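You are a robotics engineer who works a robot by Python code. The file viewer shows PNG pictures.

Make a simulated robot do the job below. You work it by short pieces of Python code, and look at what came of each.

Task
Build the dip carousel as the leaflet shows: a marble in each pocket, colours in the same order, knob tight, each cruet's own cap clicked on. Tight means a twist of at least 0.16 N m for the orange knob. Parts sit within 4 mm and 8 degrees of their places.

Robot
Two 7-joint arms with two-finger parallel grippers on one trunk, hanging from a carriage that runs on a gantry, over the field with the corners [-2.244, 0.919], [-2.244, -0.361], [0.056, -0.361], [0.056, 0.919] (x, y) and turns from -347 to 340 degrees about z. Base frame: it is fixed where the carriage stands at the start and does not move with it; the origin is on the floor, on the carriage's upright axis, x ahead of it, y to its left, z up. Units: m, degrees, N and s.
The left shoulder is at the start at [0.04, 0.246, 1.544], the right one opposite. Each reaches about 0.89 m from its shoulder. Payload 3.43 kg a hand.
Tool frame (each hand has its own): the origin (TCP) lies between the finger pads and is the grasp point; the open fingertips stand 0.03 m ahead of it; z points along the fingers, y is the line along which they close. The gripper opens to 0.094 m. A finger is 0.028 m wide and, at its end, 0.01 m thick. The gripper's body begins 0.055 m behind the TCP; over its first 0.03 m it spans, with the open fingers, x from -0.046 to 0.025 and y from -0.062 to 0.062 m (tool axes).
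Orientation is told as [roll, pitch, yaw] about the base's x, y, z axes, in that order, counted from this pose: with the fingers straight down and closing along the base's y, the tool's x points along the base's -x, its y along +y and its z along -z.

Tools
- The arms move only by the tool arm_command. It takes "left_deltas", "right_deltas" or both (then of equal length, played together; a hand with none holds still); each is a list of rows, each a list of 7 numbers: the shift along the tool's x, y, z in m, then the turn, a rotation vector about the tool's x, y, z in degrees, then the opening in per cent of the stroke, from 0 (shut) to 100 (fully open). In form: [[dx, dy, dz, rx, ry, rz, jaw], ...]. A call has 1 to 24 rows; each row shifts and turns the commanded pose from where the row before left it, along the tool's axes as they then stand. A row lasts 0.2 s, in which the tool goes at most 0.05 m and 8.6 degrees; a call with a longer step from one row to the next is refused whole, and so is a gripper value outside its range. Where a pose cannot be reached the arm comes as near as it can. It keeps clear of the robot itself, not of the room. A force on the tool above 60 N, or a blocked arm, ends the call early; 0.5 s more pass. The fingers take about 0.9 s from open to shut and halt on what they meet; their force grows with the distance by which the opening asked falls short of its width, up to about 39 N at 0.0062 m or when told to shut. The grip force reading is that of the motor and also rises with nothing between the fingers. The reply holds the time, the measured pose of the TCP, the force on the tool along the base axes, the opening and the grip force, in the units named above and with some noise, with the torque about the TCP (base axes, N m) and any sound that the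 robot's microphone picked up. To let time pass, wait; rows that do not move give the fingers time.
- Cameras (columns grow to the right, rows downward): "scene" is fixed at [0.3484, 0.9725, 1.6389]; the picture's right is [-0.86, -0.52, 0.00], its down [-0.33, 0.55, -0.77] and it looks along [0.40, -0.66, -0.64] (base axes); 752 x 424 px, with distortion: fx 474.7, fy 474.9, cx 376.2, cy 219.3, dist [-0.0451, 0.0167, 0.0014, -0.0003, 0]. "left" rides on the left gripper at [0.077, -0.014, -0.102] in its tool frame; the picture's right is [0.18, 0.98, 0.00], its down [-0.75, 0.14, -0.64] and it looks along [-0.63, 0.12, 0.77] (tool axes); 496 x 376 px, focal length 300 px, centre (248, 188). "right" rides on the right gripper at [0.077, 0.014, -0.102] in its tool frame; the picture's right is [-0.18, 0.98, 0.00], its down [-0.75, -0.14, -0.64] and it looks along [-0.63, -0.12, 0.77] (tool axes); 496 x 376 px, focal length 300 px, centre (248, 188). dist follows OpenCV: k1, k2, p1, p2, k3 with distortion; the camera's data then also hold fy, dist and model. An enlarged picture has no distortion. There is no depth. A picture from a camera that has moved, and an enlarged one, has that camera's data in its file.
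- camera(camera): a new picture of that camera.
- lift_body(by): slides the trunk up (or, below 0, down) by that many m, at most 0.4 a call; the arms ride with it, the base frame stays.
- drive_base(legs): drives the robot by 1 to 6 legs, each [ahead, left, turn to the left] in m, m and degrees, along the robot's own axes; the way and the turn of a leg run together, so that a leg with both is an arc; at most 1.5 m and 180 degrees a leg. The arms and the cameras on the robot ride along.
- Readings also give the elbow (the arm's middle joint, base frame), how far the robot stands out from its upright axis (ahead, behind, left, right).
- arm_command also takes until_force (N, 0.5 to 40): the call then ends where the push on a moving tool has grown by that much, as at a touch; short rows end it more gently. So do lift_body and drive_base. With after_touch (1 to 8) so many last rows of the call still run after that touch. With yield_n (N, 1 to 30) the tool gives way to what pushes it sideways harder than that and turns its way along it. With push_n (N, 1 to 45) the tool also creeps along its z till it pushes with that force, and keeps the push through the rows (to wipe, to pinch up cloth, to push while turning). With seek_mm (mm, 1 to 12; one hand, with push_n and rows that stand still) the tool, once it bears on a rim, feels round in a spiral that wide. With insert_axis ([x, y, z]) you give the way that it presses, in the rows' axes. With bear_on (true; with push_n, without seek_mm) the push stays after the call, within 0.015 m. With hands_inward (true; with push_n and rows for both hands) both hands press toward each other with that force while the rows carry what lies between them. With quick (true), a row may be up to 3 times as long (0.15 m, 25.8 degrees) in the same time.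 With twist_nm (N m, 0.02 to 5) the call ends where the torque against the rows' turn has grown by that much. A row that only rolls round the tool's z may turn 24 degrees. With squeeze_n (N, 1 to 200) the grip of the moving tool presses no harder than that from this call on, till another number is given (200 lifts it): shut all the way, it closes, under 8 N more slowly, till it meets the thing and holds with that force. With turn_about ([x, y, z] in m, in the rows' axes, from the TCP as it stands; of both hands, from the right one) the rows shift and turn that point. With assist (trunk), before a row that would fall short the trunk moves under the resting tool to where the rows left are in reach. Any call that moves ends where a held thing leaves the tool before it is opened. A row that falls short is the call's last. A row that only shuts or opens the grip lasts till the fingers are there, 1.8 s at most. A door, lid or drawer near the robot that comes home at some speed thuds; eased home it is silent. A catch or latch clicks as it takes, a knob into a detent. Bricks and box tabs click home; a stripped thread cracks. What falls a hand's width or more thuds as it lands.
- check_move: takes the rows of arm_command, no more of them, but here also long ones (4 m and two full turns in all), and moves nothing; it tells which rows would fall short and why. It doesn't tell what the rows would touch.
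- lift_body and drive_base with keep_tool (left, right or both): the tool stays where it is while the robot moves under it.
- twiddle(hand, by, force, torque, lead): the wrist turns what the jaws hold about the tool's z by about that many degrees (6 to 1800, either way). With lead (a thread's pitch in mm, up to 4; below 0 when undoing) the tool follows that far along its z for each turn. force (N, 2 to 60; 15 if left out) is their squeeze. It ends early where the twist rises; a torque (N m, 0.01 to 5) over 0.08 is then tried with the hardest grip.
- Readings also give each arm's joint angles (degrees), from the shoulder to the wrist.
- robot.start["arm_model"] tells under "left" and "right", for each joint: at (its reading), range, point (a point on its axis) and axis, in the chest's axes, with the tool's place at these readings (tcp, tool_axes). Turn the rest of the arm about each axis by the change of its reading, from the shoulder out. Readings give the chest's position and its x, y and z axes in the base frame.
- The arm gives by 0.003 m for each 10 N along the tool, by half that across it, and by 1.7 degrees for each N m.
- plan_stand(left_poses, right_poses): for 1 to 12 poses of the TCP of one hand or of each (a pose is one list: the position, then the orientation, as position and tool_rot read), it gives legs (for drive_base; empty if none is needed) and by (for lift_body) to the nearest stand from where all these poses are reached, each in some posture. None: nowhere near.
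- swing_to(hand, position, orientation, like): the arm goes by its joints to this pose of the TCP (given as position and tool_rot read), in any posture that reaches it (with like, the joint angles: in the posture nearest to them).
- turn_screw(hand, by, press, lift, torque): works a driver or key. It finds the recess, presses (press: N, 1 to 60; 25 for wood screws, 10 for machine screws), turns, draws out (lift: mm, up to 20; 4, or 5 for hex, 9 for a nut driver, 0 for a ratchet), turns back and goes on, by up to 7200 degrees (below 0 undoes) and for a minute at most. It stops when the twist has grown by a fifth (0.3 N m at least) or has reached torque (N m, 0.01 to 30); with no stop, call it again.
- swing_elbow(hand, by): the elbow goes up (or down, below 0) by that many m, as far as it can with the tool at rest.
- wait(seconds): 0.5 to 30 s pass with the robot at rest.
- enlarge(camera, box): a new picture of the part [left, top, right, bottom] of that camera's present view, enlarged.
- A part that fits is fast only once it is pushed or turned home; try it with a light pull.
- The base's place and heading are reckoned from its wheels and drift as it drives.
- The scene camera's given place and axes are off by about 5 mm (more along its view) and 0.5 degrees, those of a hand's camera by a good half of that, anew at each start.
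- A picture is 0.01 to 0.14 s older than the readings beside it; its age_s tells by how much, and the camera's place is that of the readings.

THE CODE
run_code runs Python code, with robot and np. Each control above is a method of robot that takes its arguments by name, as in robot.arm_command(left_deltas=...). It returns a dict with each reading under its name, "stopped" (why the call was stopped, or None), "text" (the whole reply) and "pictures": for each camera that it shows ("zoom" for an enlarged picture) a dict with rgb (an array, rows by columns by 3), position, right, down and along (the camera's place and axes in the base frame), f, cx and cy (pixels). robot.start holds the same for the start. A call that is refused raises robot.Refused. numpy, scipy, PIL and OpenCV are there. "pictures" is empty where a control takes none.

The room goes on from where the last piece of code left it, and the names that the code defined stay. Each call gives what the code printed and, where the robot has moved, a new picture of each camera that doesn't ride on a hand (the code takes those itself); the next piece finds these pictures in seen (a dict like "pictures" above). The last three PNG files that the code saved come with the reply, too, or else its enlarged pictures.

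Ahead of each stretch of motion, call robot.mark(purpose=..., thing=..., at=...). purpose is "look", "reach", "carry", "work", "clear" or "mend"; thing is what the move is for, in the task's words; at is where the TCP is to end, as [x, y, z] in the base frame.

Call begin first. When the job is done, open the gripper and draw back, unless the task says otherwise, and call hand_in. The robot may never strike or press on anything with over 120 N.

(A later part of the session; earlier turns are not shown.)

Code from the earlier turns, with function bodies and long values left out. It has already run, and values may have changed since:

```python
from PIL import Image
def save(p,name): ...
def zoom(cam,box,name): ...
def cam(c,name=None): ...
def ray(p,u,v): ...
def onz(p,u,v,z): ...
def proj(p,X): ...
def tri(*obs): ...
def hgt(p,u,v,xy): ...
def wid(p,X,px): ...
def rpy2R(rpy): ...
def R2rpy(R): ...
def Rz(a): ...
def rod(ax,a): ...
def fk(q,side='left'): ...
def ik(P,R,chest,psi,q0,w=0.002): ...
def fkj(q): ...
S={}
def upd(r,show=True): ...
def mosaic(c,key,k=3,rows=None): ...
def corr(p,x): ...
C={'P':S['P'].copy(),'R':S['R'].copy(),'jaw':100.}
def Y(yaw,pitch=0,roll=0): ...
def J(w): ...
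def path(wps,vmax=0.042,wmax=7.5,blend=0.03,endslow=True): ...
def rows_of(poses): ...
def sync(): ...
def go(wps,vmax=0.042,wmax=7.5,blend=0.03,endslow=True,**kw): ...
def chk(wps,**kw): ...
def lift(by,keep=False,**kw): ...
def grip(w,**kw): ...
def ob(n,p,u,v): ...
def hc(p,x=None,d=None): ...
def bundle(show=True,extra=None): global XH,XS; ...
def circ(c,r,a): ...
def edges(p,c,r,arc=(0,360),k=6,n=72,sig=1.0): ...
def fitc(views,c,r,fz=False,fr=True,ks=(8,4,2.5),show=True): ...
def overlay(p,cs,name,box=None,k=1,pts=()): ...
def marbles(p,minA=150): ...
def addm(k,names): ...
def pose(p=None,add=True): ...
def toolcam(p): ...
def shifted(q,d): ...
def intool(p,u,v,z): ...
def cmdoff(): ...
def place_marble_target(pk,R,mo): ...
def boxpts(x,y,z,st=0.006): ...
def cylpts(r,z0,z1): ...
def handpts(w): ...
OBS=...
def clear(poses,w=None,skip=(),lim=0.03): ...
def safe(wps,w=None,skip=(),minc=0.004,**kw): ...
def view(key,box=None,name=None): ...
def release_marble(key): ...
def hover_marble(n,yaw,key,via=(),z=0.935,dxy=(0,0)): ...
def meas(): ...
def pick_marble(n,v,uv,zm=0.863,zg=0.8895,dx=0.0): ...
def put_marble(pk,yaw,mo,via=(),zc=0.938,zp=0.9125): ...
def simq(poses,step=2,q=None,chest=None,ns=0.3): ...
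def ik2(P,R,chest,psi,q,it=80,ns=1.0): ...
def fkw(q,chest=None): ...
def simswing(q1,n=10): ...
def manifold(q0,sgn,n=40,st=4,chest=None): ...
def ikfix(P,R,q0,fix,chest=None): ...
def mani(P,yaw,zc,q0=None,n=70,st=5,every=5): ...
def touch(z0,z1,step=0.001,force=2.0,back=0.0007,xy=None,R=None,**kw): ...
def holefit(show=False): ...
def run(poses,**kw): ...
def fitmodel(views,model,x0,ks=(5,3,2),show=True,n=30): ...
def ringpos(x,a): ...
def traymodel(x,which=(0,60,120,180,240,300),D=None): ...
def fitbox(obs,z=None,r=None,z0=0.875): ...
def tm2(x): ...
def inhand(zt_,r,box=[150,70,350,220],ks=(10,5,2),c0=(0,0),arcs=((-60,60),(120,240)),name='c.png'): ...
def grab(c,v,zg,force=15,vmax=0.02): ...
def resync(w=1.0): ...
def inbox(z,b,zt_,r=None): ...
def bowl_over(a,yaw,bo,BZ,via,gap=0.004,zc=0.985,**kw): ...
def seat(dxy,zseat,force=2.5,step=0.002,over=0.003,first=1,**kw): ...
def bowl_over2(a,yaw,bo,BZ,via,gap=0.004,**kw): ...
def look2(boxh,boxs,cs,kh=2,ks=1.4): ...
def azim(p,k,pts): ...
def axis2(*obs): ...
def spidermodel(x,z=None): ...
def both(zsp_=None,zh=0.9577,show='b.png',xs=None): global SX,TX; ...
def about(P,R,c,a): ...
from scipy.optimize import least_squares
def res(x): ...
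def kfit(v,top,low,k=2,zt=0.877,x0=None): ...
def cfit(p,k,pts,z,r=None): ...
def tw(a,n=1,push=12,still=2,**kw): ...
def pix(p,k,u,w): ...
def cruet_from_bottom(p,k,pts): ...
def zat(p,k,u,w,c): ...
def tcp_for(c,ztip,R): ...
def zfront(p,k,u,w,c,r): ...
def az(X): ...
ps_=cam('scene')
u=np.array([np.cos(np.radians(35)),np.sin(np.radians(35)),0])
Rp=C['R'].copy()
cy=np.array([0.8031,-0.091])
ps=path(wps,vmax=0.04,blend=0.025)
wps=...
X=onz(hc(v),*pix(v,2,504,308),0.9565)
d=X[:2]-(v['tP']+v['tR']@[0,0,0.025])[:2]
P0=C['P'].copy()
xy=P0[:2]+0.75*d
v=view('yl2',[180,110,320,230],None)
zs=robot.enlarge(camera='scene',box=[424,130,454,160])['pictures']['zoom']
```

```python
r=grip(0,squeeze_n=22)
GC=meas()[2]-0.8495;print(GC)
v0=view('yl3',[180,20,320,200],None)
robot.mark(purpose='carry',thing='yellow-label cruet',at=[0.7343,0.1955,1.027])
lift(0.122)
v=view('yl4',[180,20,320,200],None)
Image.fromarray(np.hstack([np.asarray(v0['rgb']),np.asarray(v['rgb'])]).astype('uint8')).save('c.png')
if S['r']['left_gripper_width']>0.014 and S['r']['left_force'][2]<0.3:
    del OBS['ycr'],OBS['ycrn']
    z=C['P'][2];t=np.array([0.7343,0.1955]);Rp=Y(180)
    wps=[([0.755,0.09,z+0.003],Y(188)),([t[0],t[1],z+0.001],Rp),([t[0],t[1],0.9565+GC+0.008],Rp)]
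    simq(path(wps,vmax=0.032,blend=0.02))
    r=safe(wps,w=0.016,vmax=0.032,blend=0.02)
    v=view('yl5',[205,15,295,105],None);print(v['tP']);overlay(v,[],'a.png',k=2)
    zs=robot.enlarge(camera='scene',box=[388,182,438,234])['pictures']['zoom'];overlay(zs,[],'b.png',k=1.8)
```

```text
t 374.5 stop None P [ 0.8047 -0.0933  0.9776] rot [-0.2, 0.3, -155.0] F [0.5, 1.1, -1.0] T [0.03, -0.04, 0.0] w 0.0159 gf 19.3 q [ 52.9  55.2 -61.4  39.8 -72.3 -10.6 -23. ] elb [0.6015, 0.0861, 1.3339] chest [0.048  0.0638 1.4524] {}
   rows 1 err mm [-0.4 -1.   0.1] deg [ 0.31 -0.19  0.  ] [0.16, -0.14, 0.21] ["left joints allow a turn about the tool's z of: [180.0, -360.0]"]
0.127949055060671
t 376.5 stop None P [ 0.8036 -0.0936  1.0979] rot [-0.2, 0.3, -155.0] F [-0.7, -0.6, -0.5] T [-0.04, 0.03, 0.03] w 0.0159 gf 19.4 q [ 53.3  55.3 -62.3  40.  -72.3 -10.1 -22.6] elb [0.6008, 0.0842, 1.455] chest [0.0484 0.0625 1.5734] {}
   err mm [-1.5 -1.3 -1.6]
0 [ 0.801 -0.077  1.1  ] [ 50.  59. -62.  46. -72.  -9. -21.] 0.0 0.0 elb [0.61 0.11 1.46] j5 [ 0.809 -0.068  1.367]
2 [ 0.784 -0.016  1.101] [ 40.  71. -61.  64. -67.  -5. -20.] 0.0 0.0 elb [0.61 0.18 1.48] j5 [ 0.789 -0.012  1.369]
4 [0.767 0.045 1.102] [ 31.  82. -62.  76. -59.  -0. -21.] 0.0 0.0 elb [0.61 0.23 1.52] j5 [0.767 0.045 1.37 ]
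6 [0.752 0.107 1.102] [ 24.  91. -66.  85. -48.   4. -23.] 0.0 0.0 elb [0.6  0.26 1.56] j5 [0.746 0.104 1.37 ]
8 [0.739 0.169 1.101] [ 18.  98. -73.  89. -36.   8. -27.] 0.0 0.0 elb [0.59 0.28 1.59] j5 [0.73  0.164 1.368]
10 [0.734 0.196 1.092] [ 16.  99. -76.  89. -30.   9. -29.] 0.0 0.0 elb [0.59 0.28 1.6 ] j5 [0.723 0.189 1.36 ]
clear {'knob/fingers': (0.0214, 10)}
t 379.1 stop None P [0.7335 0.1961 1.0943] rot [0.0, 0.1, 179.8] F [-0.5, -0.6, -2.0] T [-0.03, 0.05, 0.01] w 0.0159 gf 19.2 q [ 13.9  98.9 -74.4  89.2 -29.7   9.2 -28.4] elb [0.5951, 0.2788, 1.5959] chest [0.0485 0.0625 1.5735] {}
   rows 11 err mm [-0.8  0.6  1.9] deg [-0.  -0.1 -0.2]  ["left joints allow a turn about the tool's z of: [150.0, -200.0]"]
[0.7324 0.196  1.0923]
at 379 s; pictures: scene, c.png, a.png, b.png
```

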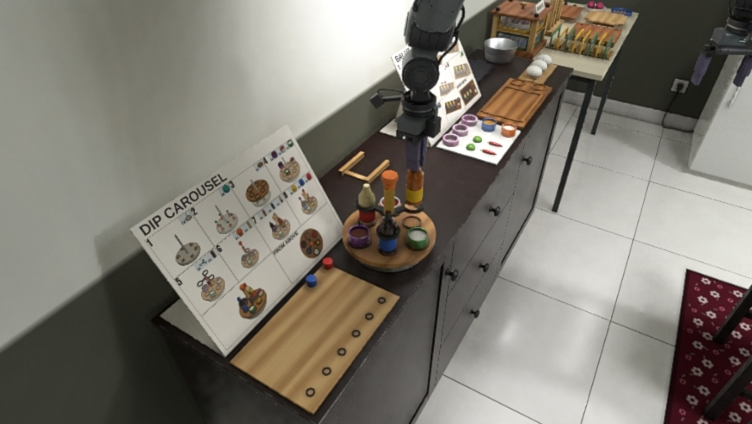

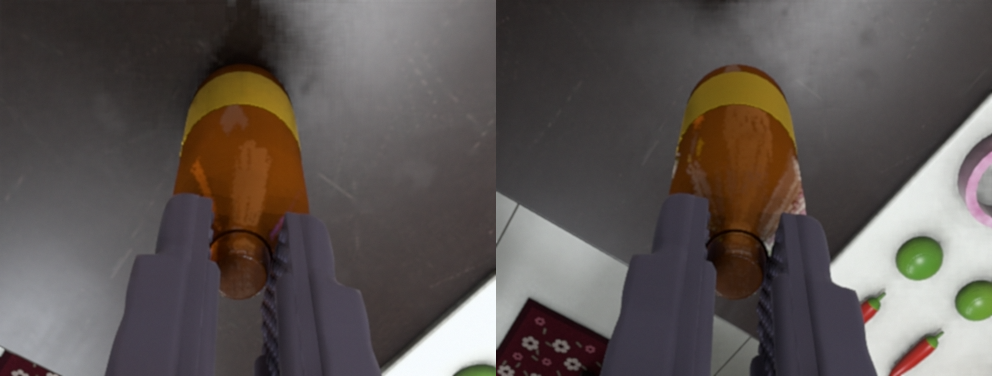

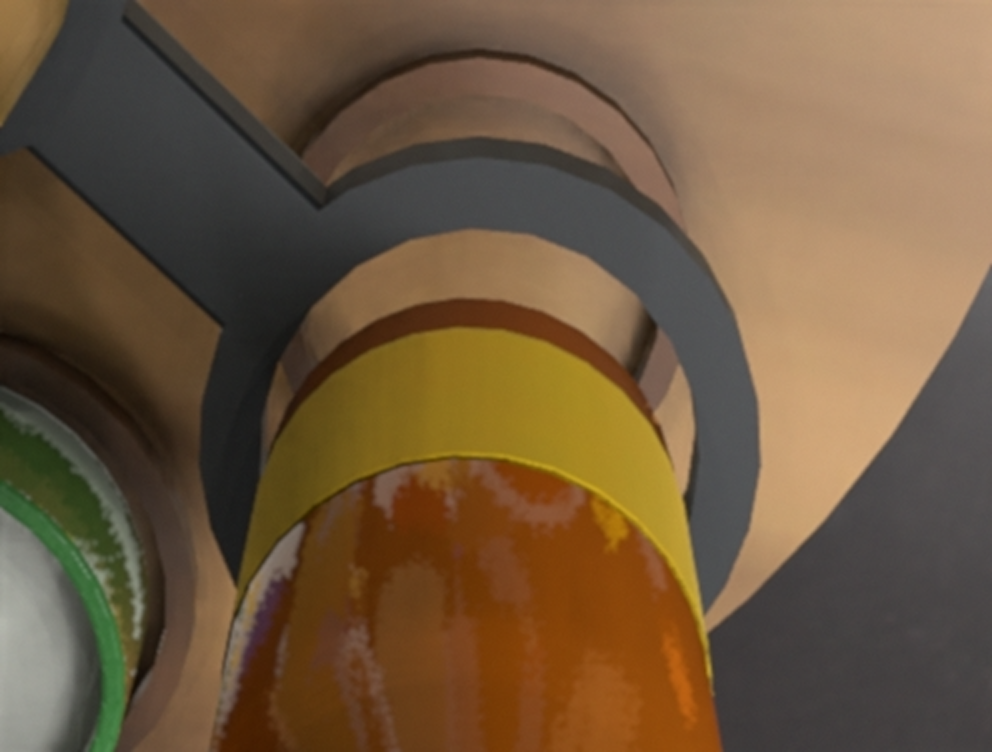

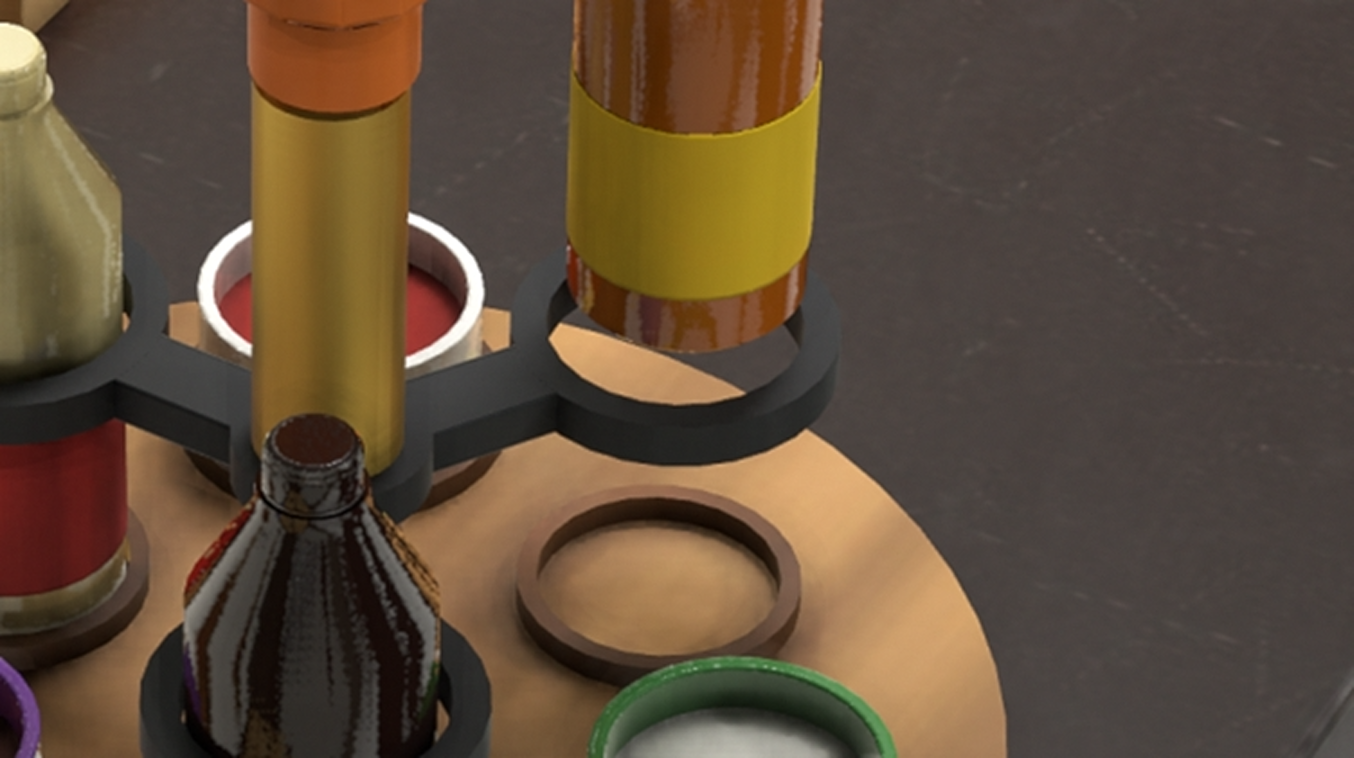

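```python
Xc=axis2(azim(v,2,[(255,500),(690,550)]),azim(zs,1.8,[(567,225),(812,235)]))
Xc2=axis2(azim(v,2,[(220,710),(718,735)]),azim(zs,1.8,[(571,70),(821,75)]))
Xh=axis2(azim(v,2,[(203,400),(758,410)]),azim(zs,1.8,[(511,325),(841,335)]))
t=cfit(v,2,[(300,160),(335,113),(385,75),(440,53),(485,49),(540,57),(595,86),(645,135),(675,190)],0.901,0.0235)
o=hc(v)['position'][:2];Xt=axis2(az(t),azim(zs,1.8,[(517,580),(801,588)]))
print('to holder',(Xh-Xc)*1000,'to tray',(Xt-Xc)*1000,'tilt',(Xc2-Xc)*1000)
```

```text
axis [0.7327 0.1959] r [np.float64(0.0191), np.float64(0.0193)]
  axis [0.7329 0.196 ] r [np.float64(0.0187), np.float64(0.0193)]
  axis [0.7345 0.1952] r [np.float64(0.0258), np.float64(0.0263)]
  c [0.734  0.1948 0.012 ] res mm 0.18
  axis [0.7354 0.1951] r [np.float64(0.0079), np.float64(0.0233)]
to holder [ 1.8656 -0.6578] to tray [ 2.7615 -0.7729] tilt [0.1949 0.0746]
at 379 s; pictures: none, as the robot has not moved
```

```python
P0=C['P'].copy();xy=P0[:2]+[0.0017,-0.0006]
r=run([(np.r_[xy,P0[2]-0.001],C['R'],0),(np.r_[xy,P0[2]-0.002],C['R'],0)])
v=view('yl5',[205,15,295,105],None);print(v['tP']);overlay(v,[],'a.png',k=2)
zs=robot.enlarge(camera='scene',box=[388,182,438,234])['pictures']['zoom'];overlay(zs,[],'b.png',k=1.8)
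```

```text
t 379.9 stop None P [0.7347 0.1942 1.0913] rot [0.0, 0.1, 179.8] F [1.1, -0.4, -1.7] T [0.02, 0.0, -0.01] w 0.0159 gf 18.9 q [ 14.   98.4 -74.1  88.6 -30.2   9.3 -28.6] elb [0.593, 0.2781, 1.5954] chest [0.0485 0.0625 1.5735] {}
   rows 2 err mm [-1.3 -0.7  0.9] deg [-0.  -0.1 -0.2]  ["left joints allow a turn about the tool's z of: [140.0, -200.0]"]
[0.7343 0.194  1.0917]
at 380 s; pictures: scene, a.png, b.png
```

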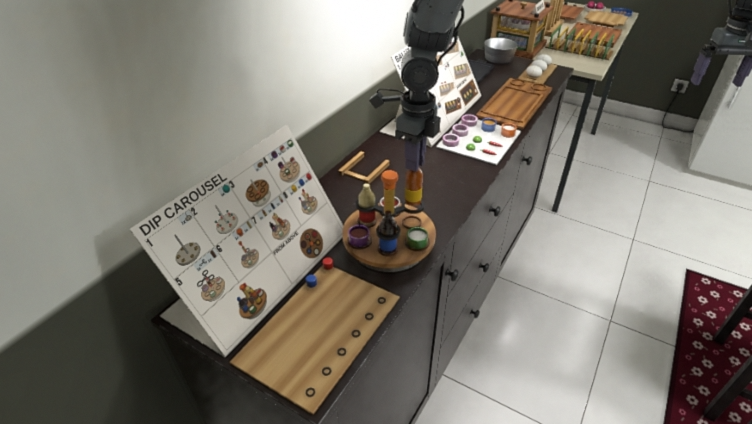

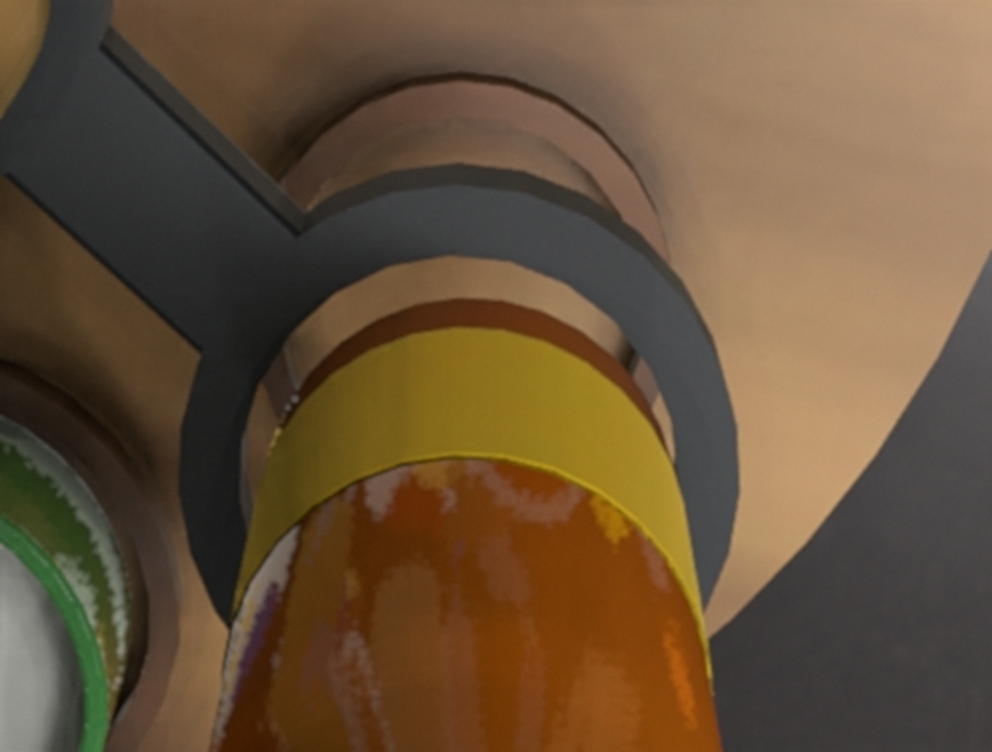

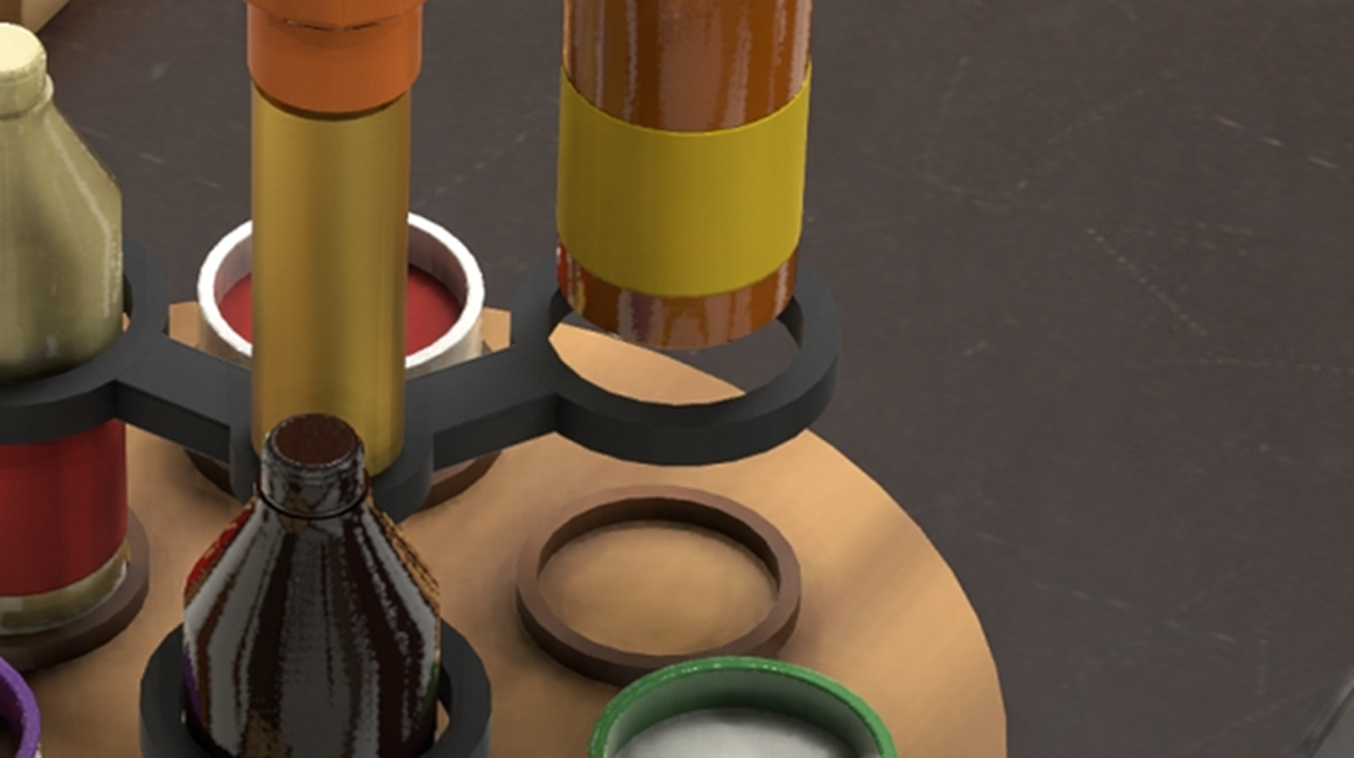

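```python
Xc=axis2(azim(v,2,[(255,500),(690,550)]),azim(zs,1.8,[(557,222),(802,232)]))
Xh=axis2(azim(v,2,[(182,428),(737,438)]),azim(zs,1.8,[(511,325),(841,335)]));d=Xh-Xc+[0.0004,0];print(d*1000)
P0=C['P'].copy();xy=P0[:2]+0.7*d
r=run([(np.r_[xy,P0[2]-dz],C['R'],0) for dz in (0.001,0.003,0.0055,0.008,0.0105,0.013,0.016)],until_force=3)
v=view('yl5',[205,15,295,105],None);print(v['tP']);overlay(v,[],'a.png',k=2)
zs=robot.enlarge(camera='scene',box=[388,182,438,234])['pictures']['zoom'];overlay(zs,[],'b.png',k=1.8)
```

```text
axis [0.7354 0.194 ] r [np.float64(0.0188), np.float64(0.0193)]
  axis [0.7348 0.1948] r [np.float64(0.0256), np.float64(0.0263)]
[-0.2014  0.751 ]
t 381.8 stop None P [0.7368 0.1939 1.0759] rot [-0.1, 0.1, 179.8] F [0.2, 0.0, -2.2] T [0.0, -0.02, -0.03] w 0.0159 gf 18.9 q [ 13.5  96.  -74.3  86.3 -29.6   9.1 -29.2] elb [0.5991, 0.2761, 1.5804] chest [0.0485 0.0625 1.5735] {}
   rows 7 err mm [ 0.9 -1.5  1.5] deg [ 0.1 -0.1 -0.2]  ["left joints allow a turn about the tool's z of: [140.0, -200.0]"]
[0.7355 0.1949 1.076 ]
at 382 s; pictures: scene, a.png, b.png
```

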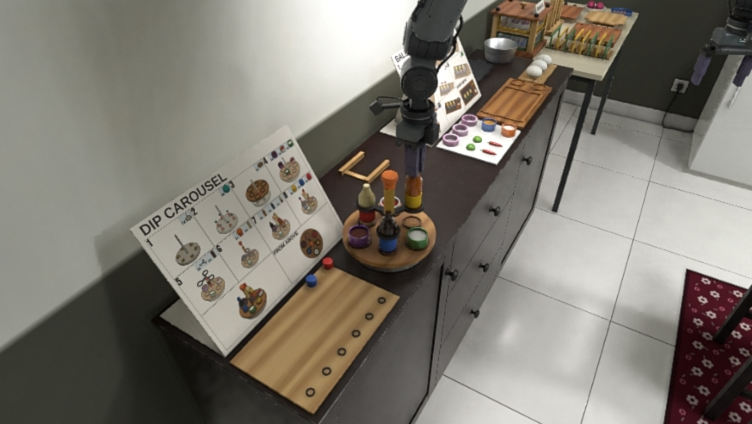

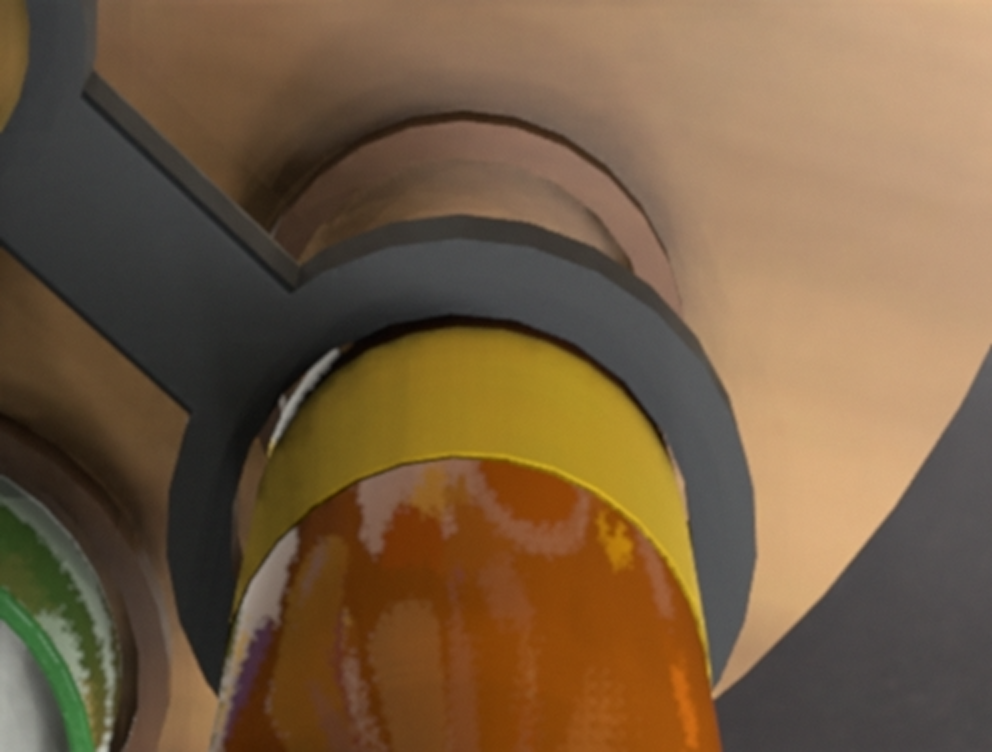

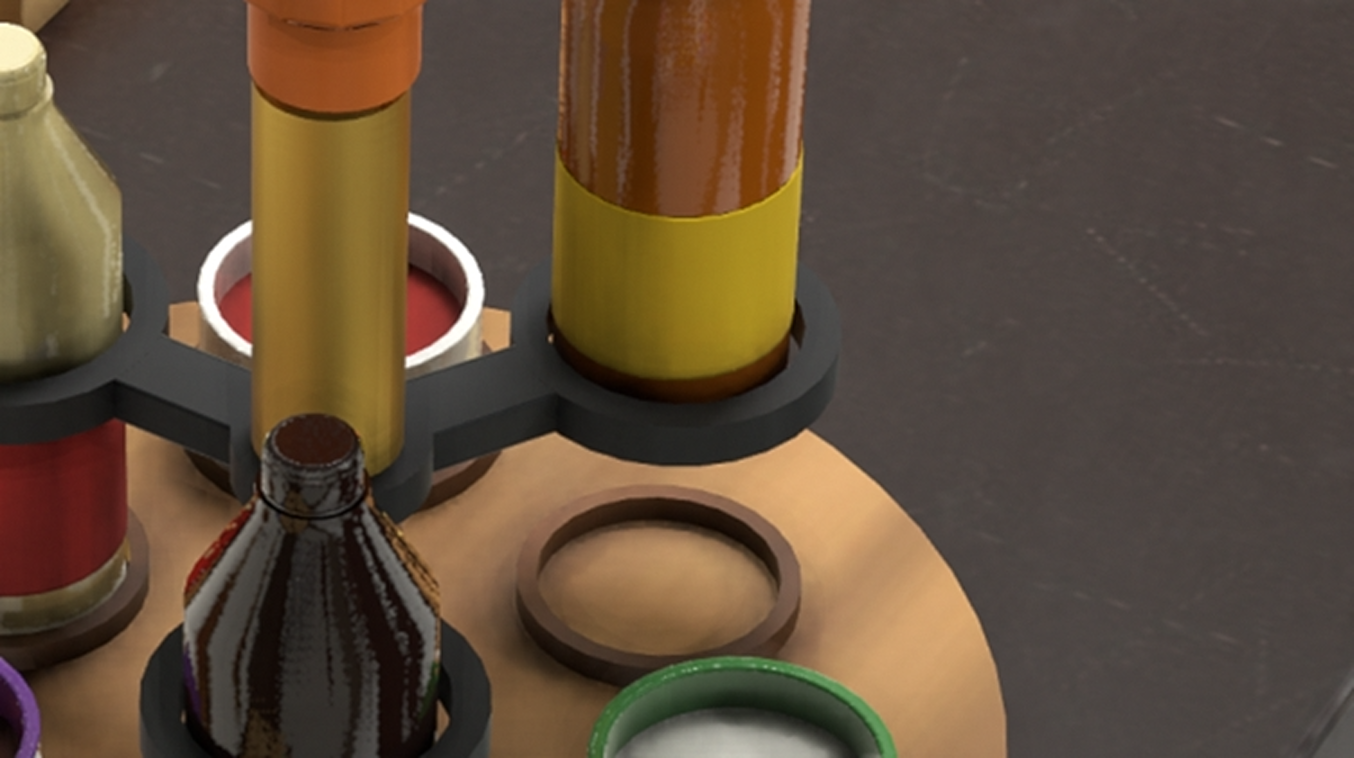

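```python
print(clear([(C['P']-[0,0,0.05],C['R'],0)],0.028))
r=lift(-0.053,until_force=3)
print(meas(),0.899+GC)
zs=robot.enlarge(camera='scene',box=[388,182,438,234])['pictures']['zoom'];overlay(zs,[],'b.png',k=1.8)
```

```text
clear {'post/fingers': (0.0212, 0), 'sleeve/fingers': (0.0149, 0), 'knob/fingers': (0.0089, 0), 'knob/body': (0.0224, 0)}
0.0089
t 385.5 stop the force on the tool changed by as much as was asked; the commanded pose is now the measured one P [0.7362 0.1933 1.0274] rot [-0.1, 0.1, 179.8] F [-0.1, 1.2, -1.5] T [-0.05, -0.01, 0.04] w 0.016 gf 19.7 q [ 16.6  96.  -76.8  86.3 -30.2   9.  -29.5] elb [0.5945, 0.2761, 1.5332] chest [0.0479 0.0632 1.5249] {}
   err mm [ 0.3 -2.1  1.5]
[0.736  0.194  1.0276] 1.026949055060671
at 385 s; pictures: scene, b.png
```

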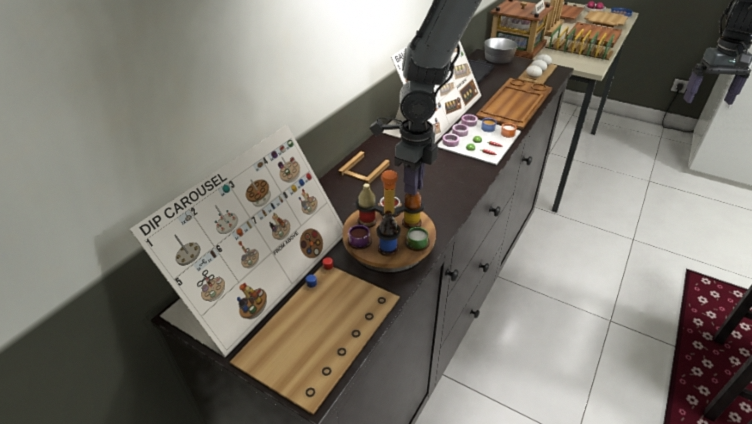

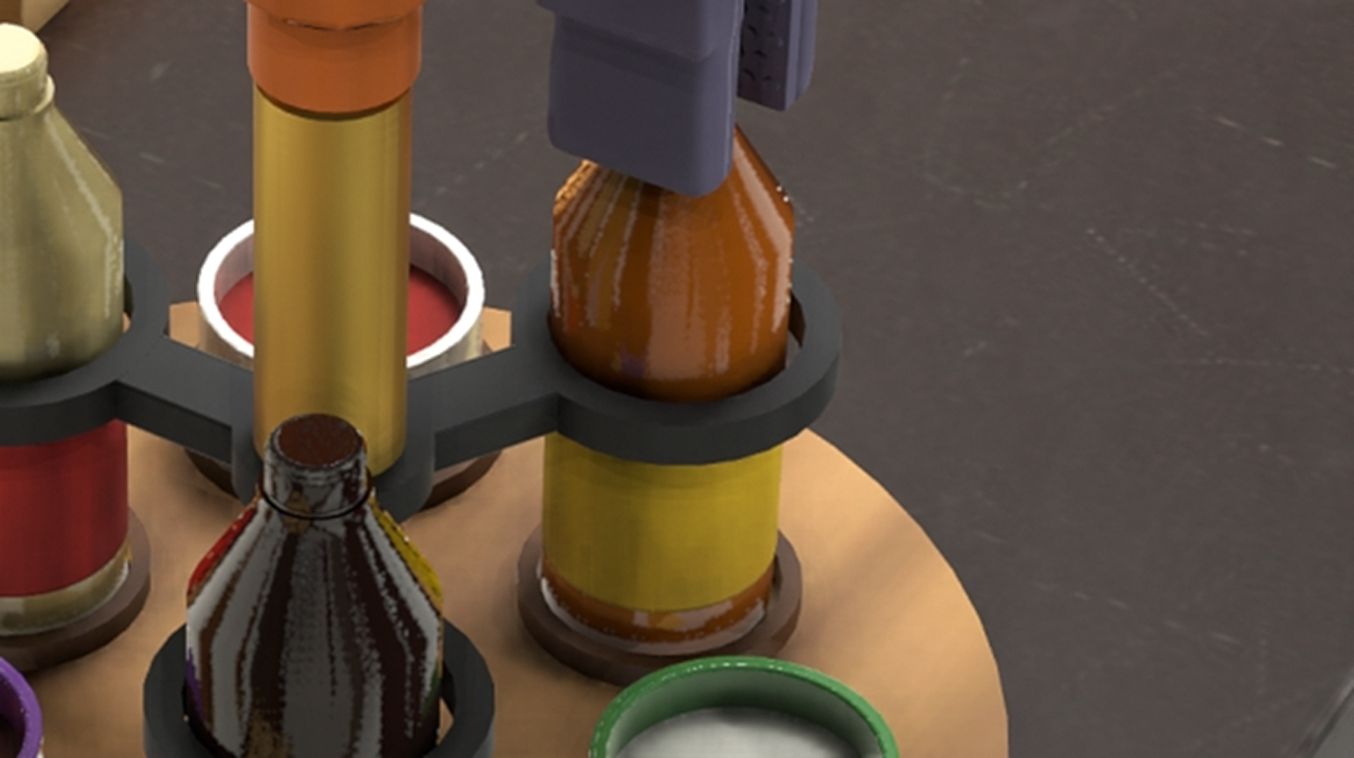

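```python
OBS['ycr']=(0.7355,0.195,0.0195,0.986);OBS['ycrn']=(0.7355,0.195,0.0085,1.007)
OBS['tray']=(0.7677,0.2478,0.111,0.904)
robot.mark(purpose='clear',thing='yellow-label cruet',at=[0.7355,0.19,1.055])
grip(0.028)
cap=np.array([0.8231,0.115])
robot.mark(purpose='reach',thing='yellow cap',at=[0.8231,0.115,0.883])
P0=C['P'].copy()
wps=[([P0[0],P0[1]-0.002,1.058],Y(176)),([0.775,0.135,1.06],Y(145),J(0.04)),([cap[0],cap[1],1.035],Y(112))]
simq(path(wps,blend=0.015))
r=safe(wps,blend=0.015,minc=0.003)
print(clear([(np.r_[cap,0.883],Y(112),J(0.04))],0.04))
lift(-0.115)
v=view('yc1',[180,70,320,190],None);print(v['tP'])
overlay(v,[(np.r_[cap,0.865],0.011),(np.r_[cap,0.8495],0.011)],'a.png',k=2)
```

```text
t 386.2 stop None P [0.736  0.1931 1.0271] rot [0.0, 0.1, 179.8] F [-0.1, -0.4, -0.4] T [-0.02, 0.0, 0.0] w 0.0279 gf 0.1 q [ 16.6  96.  -76.8  86.3 -30.2   8.9 -29.5] elb [0.5965, 0.2745, 1.532] chest [0.048  0.0632 1.5249] {}
   rows 1 err mm [ 0.1 -2.3  1.2] deg [-0.  -0.1 -0.2] [-0.06, -0.01, -0.37] ["left joints allow a turn about the tool's z of: [140.0, -200.0]"]
0 [0.736 0.194 1.046] [ 17.  99. -76.  89. -31.   9. -31.] 0.0 0.0 elb [0.59 0.28 1.55] j5 [0.725 0.188 1.313]
2 [0.752 0.169 1.059] [ 17.  98. -70.  87. -37.  10. -47.] 0.0 0.0 elb [0.6  0.28 1.54] j5 [0.741 0.163 1.326]
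4 [0.771 0.142 1.059] [ 18.  93. -64.  82. -44.   9. -64.] 0.0 0.0 elb [0.6  0.27 1.52] j5 [0.76  0.135 1.327]
6 [0.791 0.128 1.052] [ 20.  88. -61.  74. -50.   9. -83.] 0.0 0.0 elb [0.6  0.26 1.49] j5 [0.781 0.121 1.319]
8 [0.812 0.12  1.041] [  24.   83.  -60.   64.  -54.    8. -104.] 0.0 0.0 elb [0.61 0.24 1.47] j5 [0.804 0.112 1.308]
10 [0.823 0.115 1.035] [  28.   79.  -61.   58.  -56.    8. -115.] 0.0 0.0 elb [0.61 0.23 1.45] j5 [0.815 0.107 1.302]
clear {'post/fingers': (0.0217, 0), 'sleeve/fingers': (0.0154, 0), 'knob/fingers': (0.0094, 0), 'ycr/fingers': (0.0191, 0), 'ycrn/fingers': (0.0053, 0)}
t 388.8 stop None P [0.8257 0.1143 1.0366] rot [0.1, 0.0, 112.0] F [0.1, -0.6, 0.2] T [-0.03, -0.01, 0.01] w 0.0397 gf 0.0 q [  27.    79.4  -60.1   58.3  -57.1    8.2 -115.6] elb [0.606, 0.2275, 1.451] chest [0.048  0.0631 1.5249] {}
   rows 11 err mm [ 2.6 -0.7  1.6] deg [-0.04  0.09  0.  ]  ["left joints allow a turn about the tool's z of: [60.0, -360.0]"]
clear {'wbowl/body': (0.0234, 0), 'wbowl/box': (0.024, 0), 'wbowl/fingers': (0.0291, 0), 'tray/fingers': (0.0182, 0)}
0.0182
t 390.8 stop None P [0.8247 0.1126 0.9218] rot [0.1, 0.1, 112.1] F [0.5, 0.0, 0.5] T [0.0, 0.04, 0.04] w 0.0397 gf 0.0 q [  28.2   78.9  -62.    57.7  -56.3    8.5 -115.3] elb [0.6049, 0.2231, 1.3389] chest [0.0481 0.0632 1.413 ] {}
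   err mm [ 1.6 -2.4  1.8]
[0.8237 0.1143 0.9206]
at 391 s; pictures: scene, a.png
```

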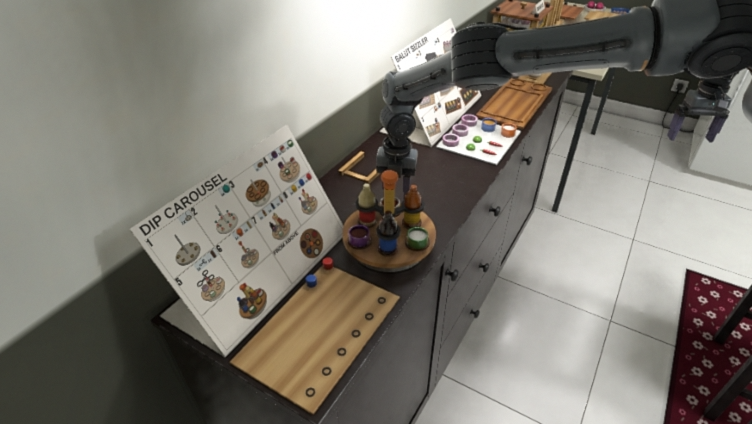

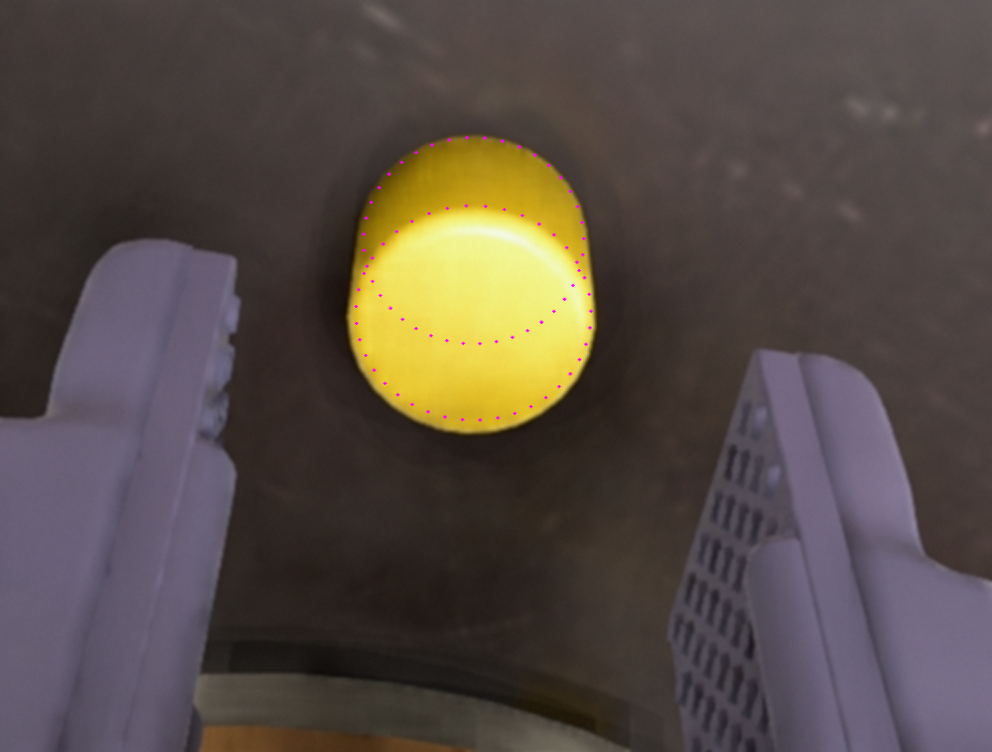

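```python
P0=C['P'].copy();xy=P0[:2]+[-0.0003,0.0004]
go([([xy[0],xy[1],0.895],),([xy[0],xy[1],0.8830],)],vmax=0.014,blend=0.005)
v=view('yc2',[180,110,320,230],None);print(v['tP'],meas())
a=(v['tP']+v['tR']@[0,0,0.025])[:2]
overlay(v,[(np.r_[a,0.867],0.0113),(np.r_[a,0.8495],0.0113)],'a.png',k=2)
```

```text
t 391.9 stop None P [0.824  0.1146 0.8832] rot [0.2, 0.0, 112.1] F [0.0, 0.0, -0.3] T [-0.01, 0.02, -0.02] w 0.0397 gf 0.0 q [  28.5   73.   -63.6   49.2  -54.2    9.3 -118.7] elb [0.6009, 0.2056, 1.3107] chest [0.048  0.0632 1.4129] {}
   rows 4 err mm [ 1.2 -0.8  0.2] deg [-0.08  0.19  0.1 ]  ["left joints allow a turn about the tool's z of: [60.0, -360.0]"]
[0.8242 0.1154 0.8837] [0.8241 0.115  0.8834]
at 392 s; pictures: scene, a.png
```

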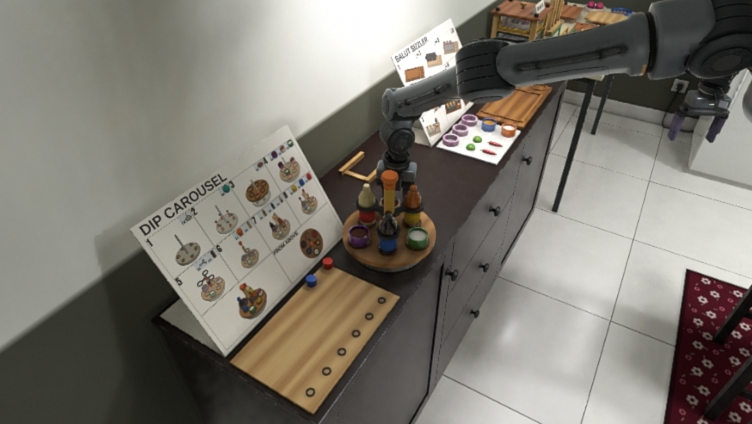

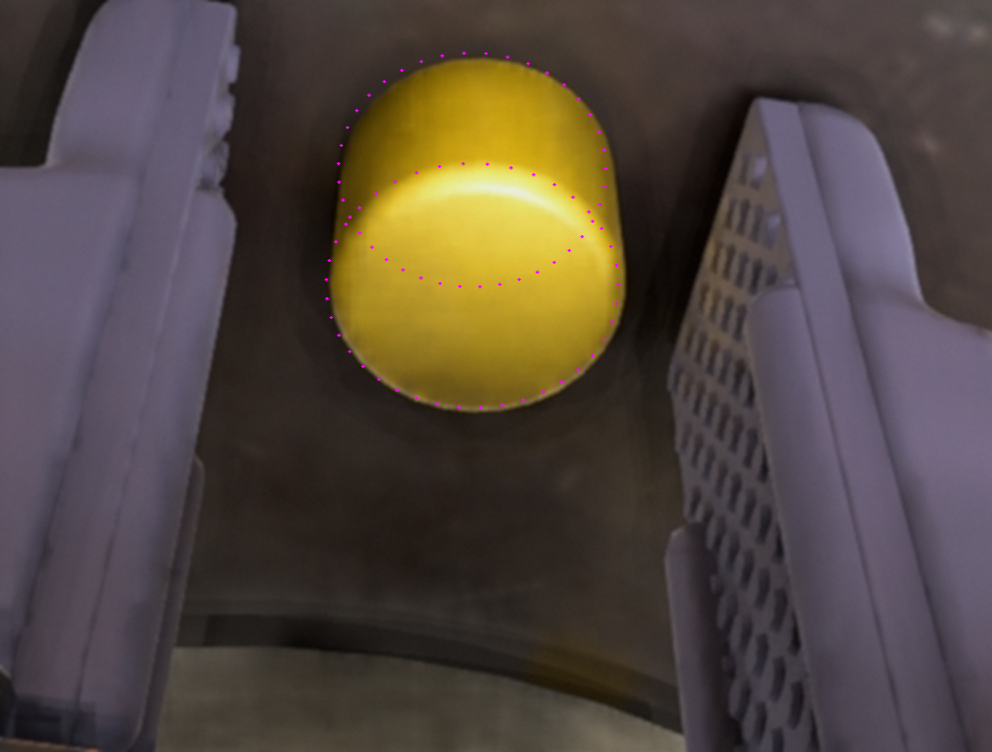

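```python
r=grip(0,squeeze_n=30)
GP=meas()[2]-0.8495;print(GP)
v0=view('yc3',[180,90,320,230],None)
robot.mark(purpose='carry',thing='yellow cap',at=[0.7355,0.195,1.028])
lift(0.11)
t=np.array([0.7356,0.1946])
wps=[([0.795,0.135,1.052],Y(111)),([t[0],t[1],1.064],Y(110)),([t[0],t[1],1.0065+GP+0.010],Y(110))]
r=safe(wps,w=0.022,vmax=0.032,blend=0.02)
v=view('yc4',[180,70,320,210],None);print(v['tP'])
overlay(v,[(np.r_[t,0.9975],0.0085),(np.r_[t,0.9765],0.019),(v['tP']+v['tR']@[0,0,GP],0.0113)],'a.png',k=2)
zs=robot.enlarge(camera='scene',box=[398,170,430,202])['pictures']['zoom'];overlay(zs,[],'b.png',k=1.6)
```

```text
t 393.3 stop None P [0.8242 0.1147 0.8836] rot [0.1, 0.0, 112.1] F [-0.4, -0.1, -0.1] T [0.02, 0.01, 0.03] w 0.0215 gf 26.6 q [  28.5   73.   -63.6   49.3  -54.2    9.2 -118.7] elb [0.6009, 0.2056, 1.3107] chest [0.0481 0.0633 1.4129] {}
   rows 1 err mm [ 1.4 -0.7  0.6] deg [-0.04  0.09  0.1 ] [0.05, 0.01, 0.1] ["left joints allow a turn about the tool's z of: [60.0, -360.0]"]
0.034320403562083324
t 395.3 stop None P [0.8247 0.1139 0.9941] rot [0.1, 0.0, 112.1] F [0.3, -0.3, -0.8] T [-0.01, 0.03, -0.02] w 0.0215 gf 27.7 q [  28.8   73.3  -64.1   49.7  -54.1    9.4 -118.3] elb [0.6051, 0.2041, 1.418] chest [0.0487 0.0639 1.522 ] {}
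   err mm [ 1.9 -1.5  1.1]
clear {'ycrn/fingers': (0.0131, 6), 'knob/fingers': (0.0128, 6), 'sleeve/fingers': (0.0245, 6), 'post/fingers': (0.0254, 6)}
t 397.2 stop None P [0.7367 0.1953 1.0513] rot [0.1, 0.1, 109.9] F [-0.1, -0.7, 0.3] T [0.0, -0.01, 0.01] w 0.0215 gf 27.1 q [ 13.5 100.3 -73.5  89.9 -30.1  10.1 -98.4] elb [0.5944, 0.2794, 1.552] chest [0.0488 0.0639 1.522 ] {}
   rows 7 err mm [1.1 0.7 0.5] deg [-0.13  0.06 -0.1 ]  ["left joints allow a turn about the tool's z of: [80.0, -270.0]"]
[0.7375 0.1968 1.0507]
at 397 s; pictures: scene, a.png, b.png
```

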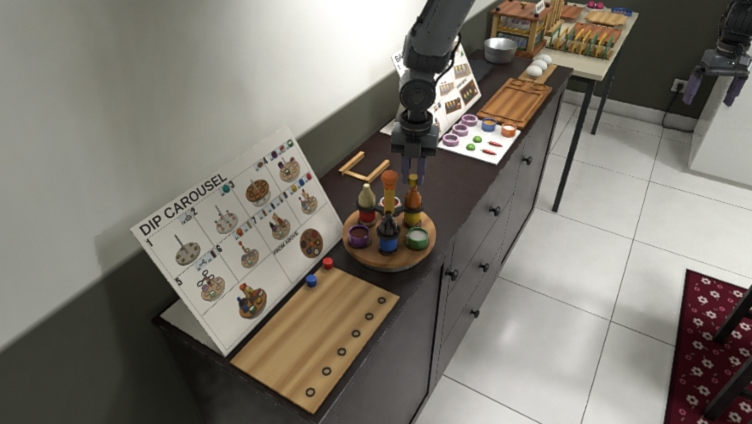

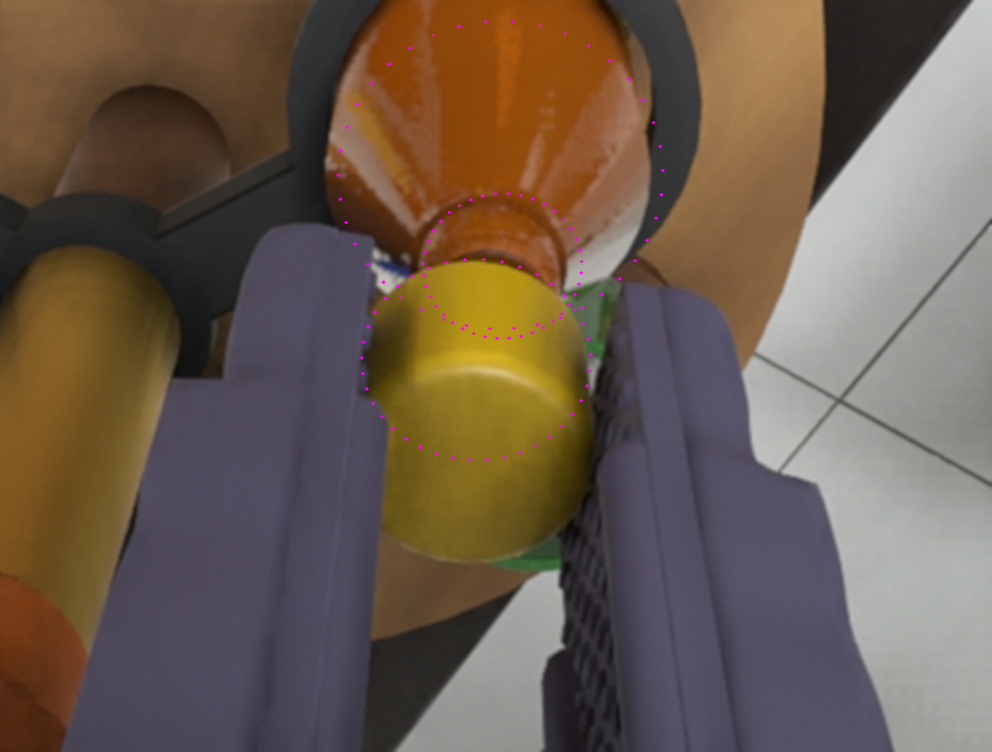

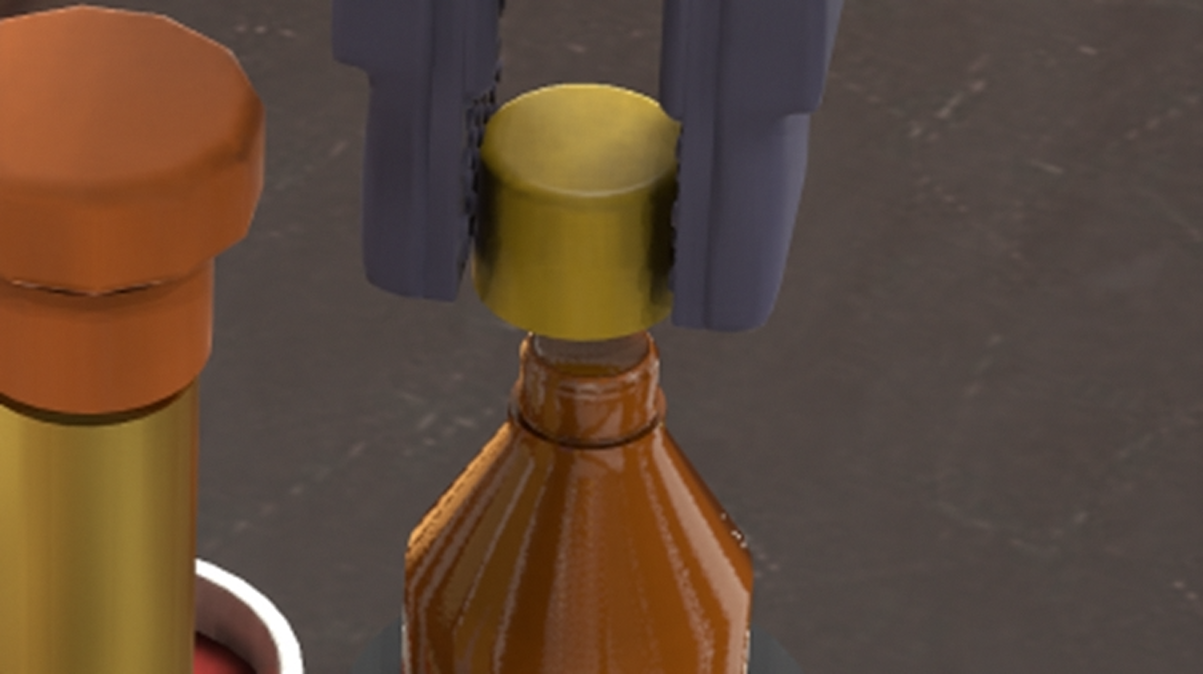

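```python
def c3(obs,r,x0):
    R_=[]
    for p,k,pts in obs:
        for u_,w in pts: R_.append(ray(hc(p),*pix(p,k,u_,w)))
    O=np.array([a for a,b in R_]);D=np.array([b for a,b in R_])
    def f(x):
        X=O+D*((x[2]-O[:,2])/D[:,2])[:,None];return (np.hypot(X[:,0]-x[0],X[:,1]-x[1])-r)*1000
    s=least_squares(f,x0,x_scale=1e-3);print('  c3',s.x.round(4),np.abs(s.fun).max().round(2));return s.x
cp=c3([(zs,1.6,[(472,280),(485,306),(520,328),(560,339),(600,340),(640,333),(668,318)]),(v,2,[(372,325),(385,298),(410,274),(445,261),(480,259),(520,267),(555,288),(578,322)])],0.0113,[*t,1.0165])
nk=c3([(zs,1.6,[(512,415),(525,432),(555,444),(590,448),(630,443),(655,430),(665,410)]),(v,2,[(416,255),(425,228),(450,205),(490,196),(530,205),(555,228),(566,262)])],0.0083,[*t,0.9975])
print((nk-cp)*1000)
```

```text
c3 [0.7369 0.1968 1.0155] 0.81
  c3 [0.7363 0.1949 0.998 ] 0.77
[ -0.6505  -1.9204 -17.4968]
at 397 s; pictures: none, as the robot has not moved
```

```python
P0=C['P'].copy();xy=P0[:2]+[-0.0006,-0.0014]
r=run([(np.r_[xy,P0[2]-dz],C['R'],0) for dz in (0.002,0.005,0.0065)])
v=view('yc4',[180,70,320,210],None);print(v['tP'])
overlay(v,[(np.r_[nk[:2],0.9975],0.0083),(np.r_[nk[:2],0.9765],0.019),(v['tP']+v['tR']@[0,0,GP],0.0113)],'a.png',k=2)
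zs=robot.enlarge(camera='scene',box=[398,170,430,202])['pictures']['zoom'];overlay(zs,[],'b.png',k=1.6)
```

```text
t 398.1 stop None P [0.7363 0.1919 1.0442] rot [0.0, 0.1, 109.9] F [-0.1, -0.2, 0.1] T [-0.03, 0.01, 0.0] w 0.0215 gf 27.2 q [ 13.4  99.2 -73.3  89.2 -30.3   9.6 -98.5] elb [0.594, 0.2771, 1.5463] chest [0.0488 0.0639 1.522 ] {}
   rows 3 err mm [ 1.3 -1.3 -0.1] deg [-0.09 -0.03 -0.1 ]  ["left joints allow a turn about the tool's z of: [70.0, -270.0]"]
[0.7361 0.1935 1.0454]
at 398 s; pictures: scene, a.png, b.png
```

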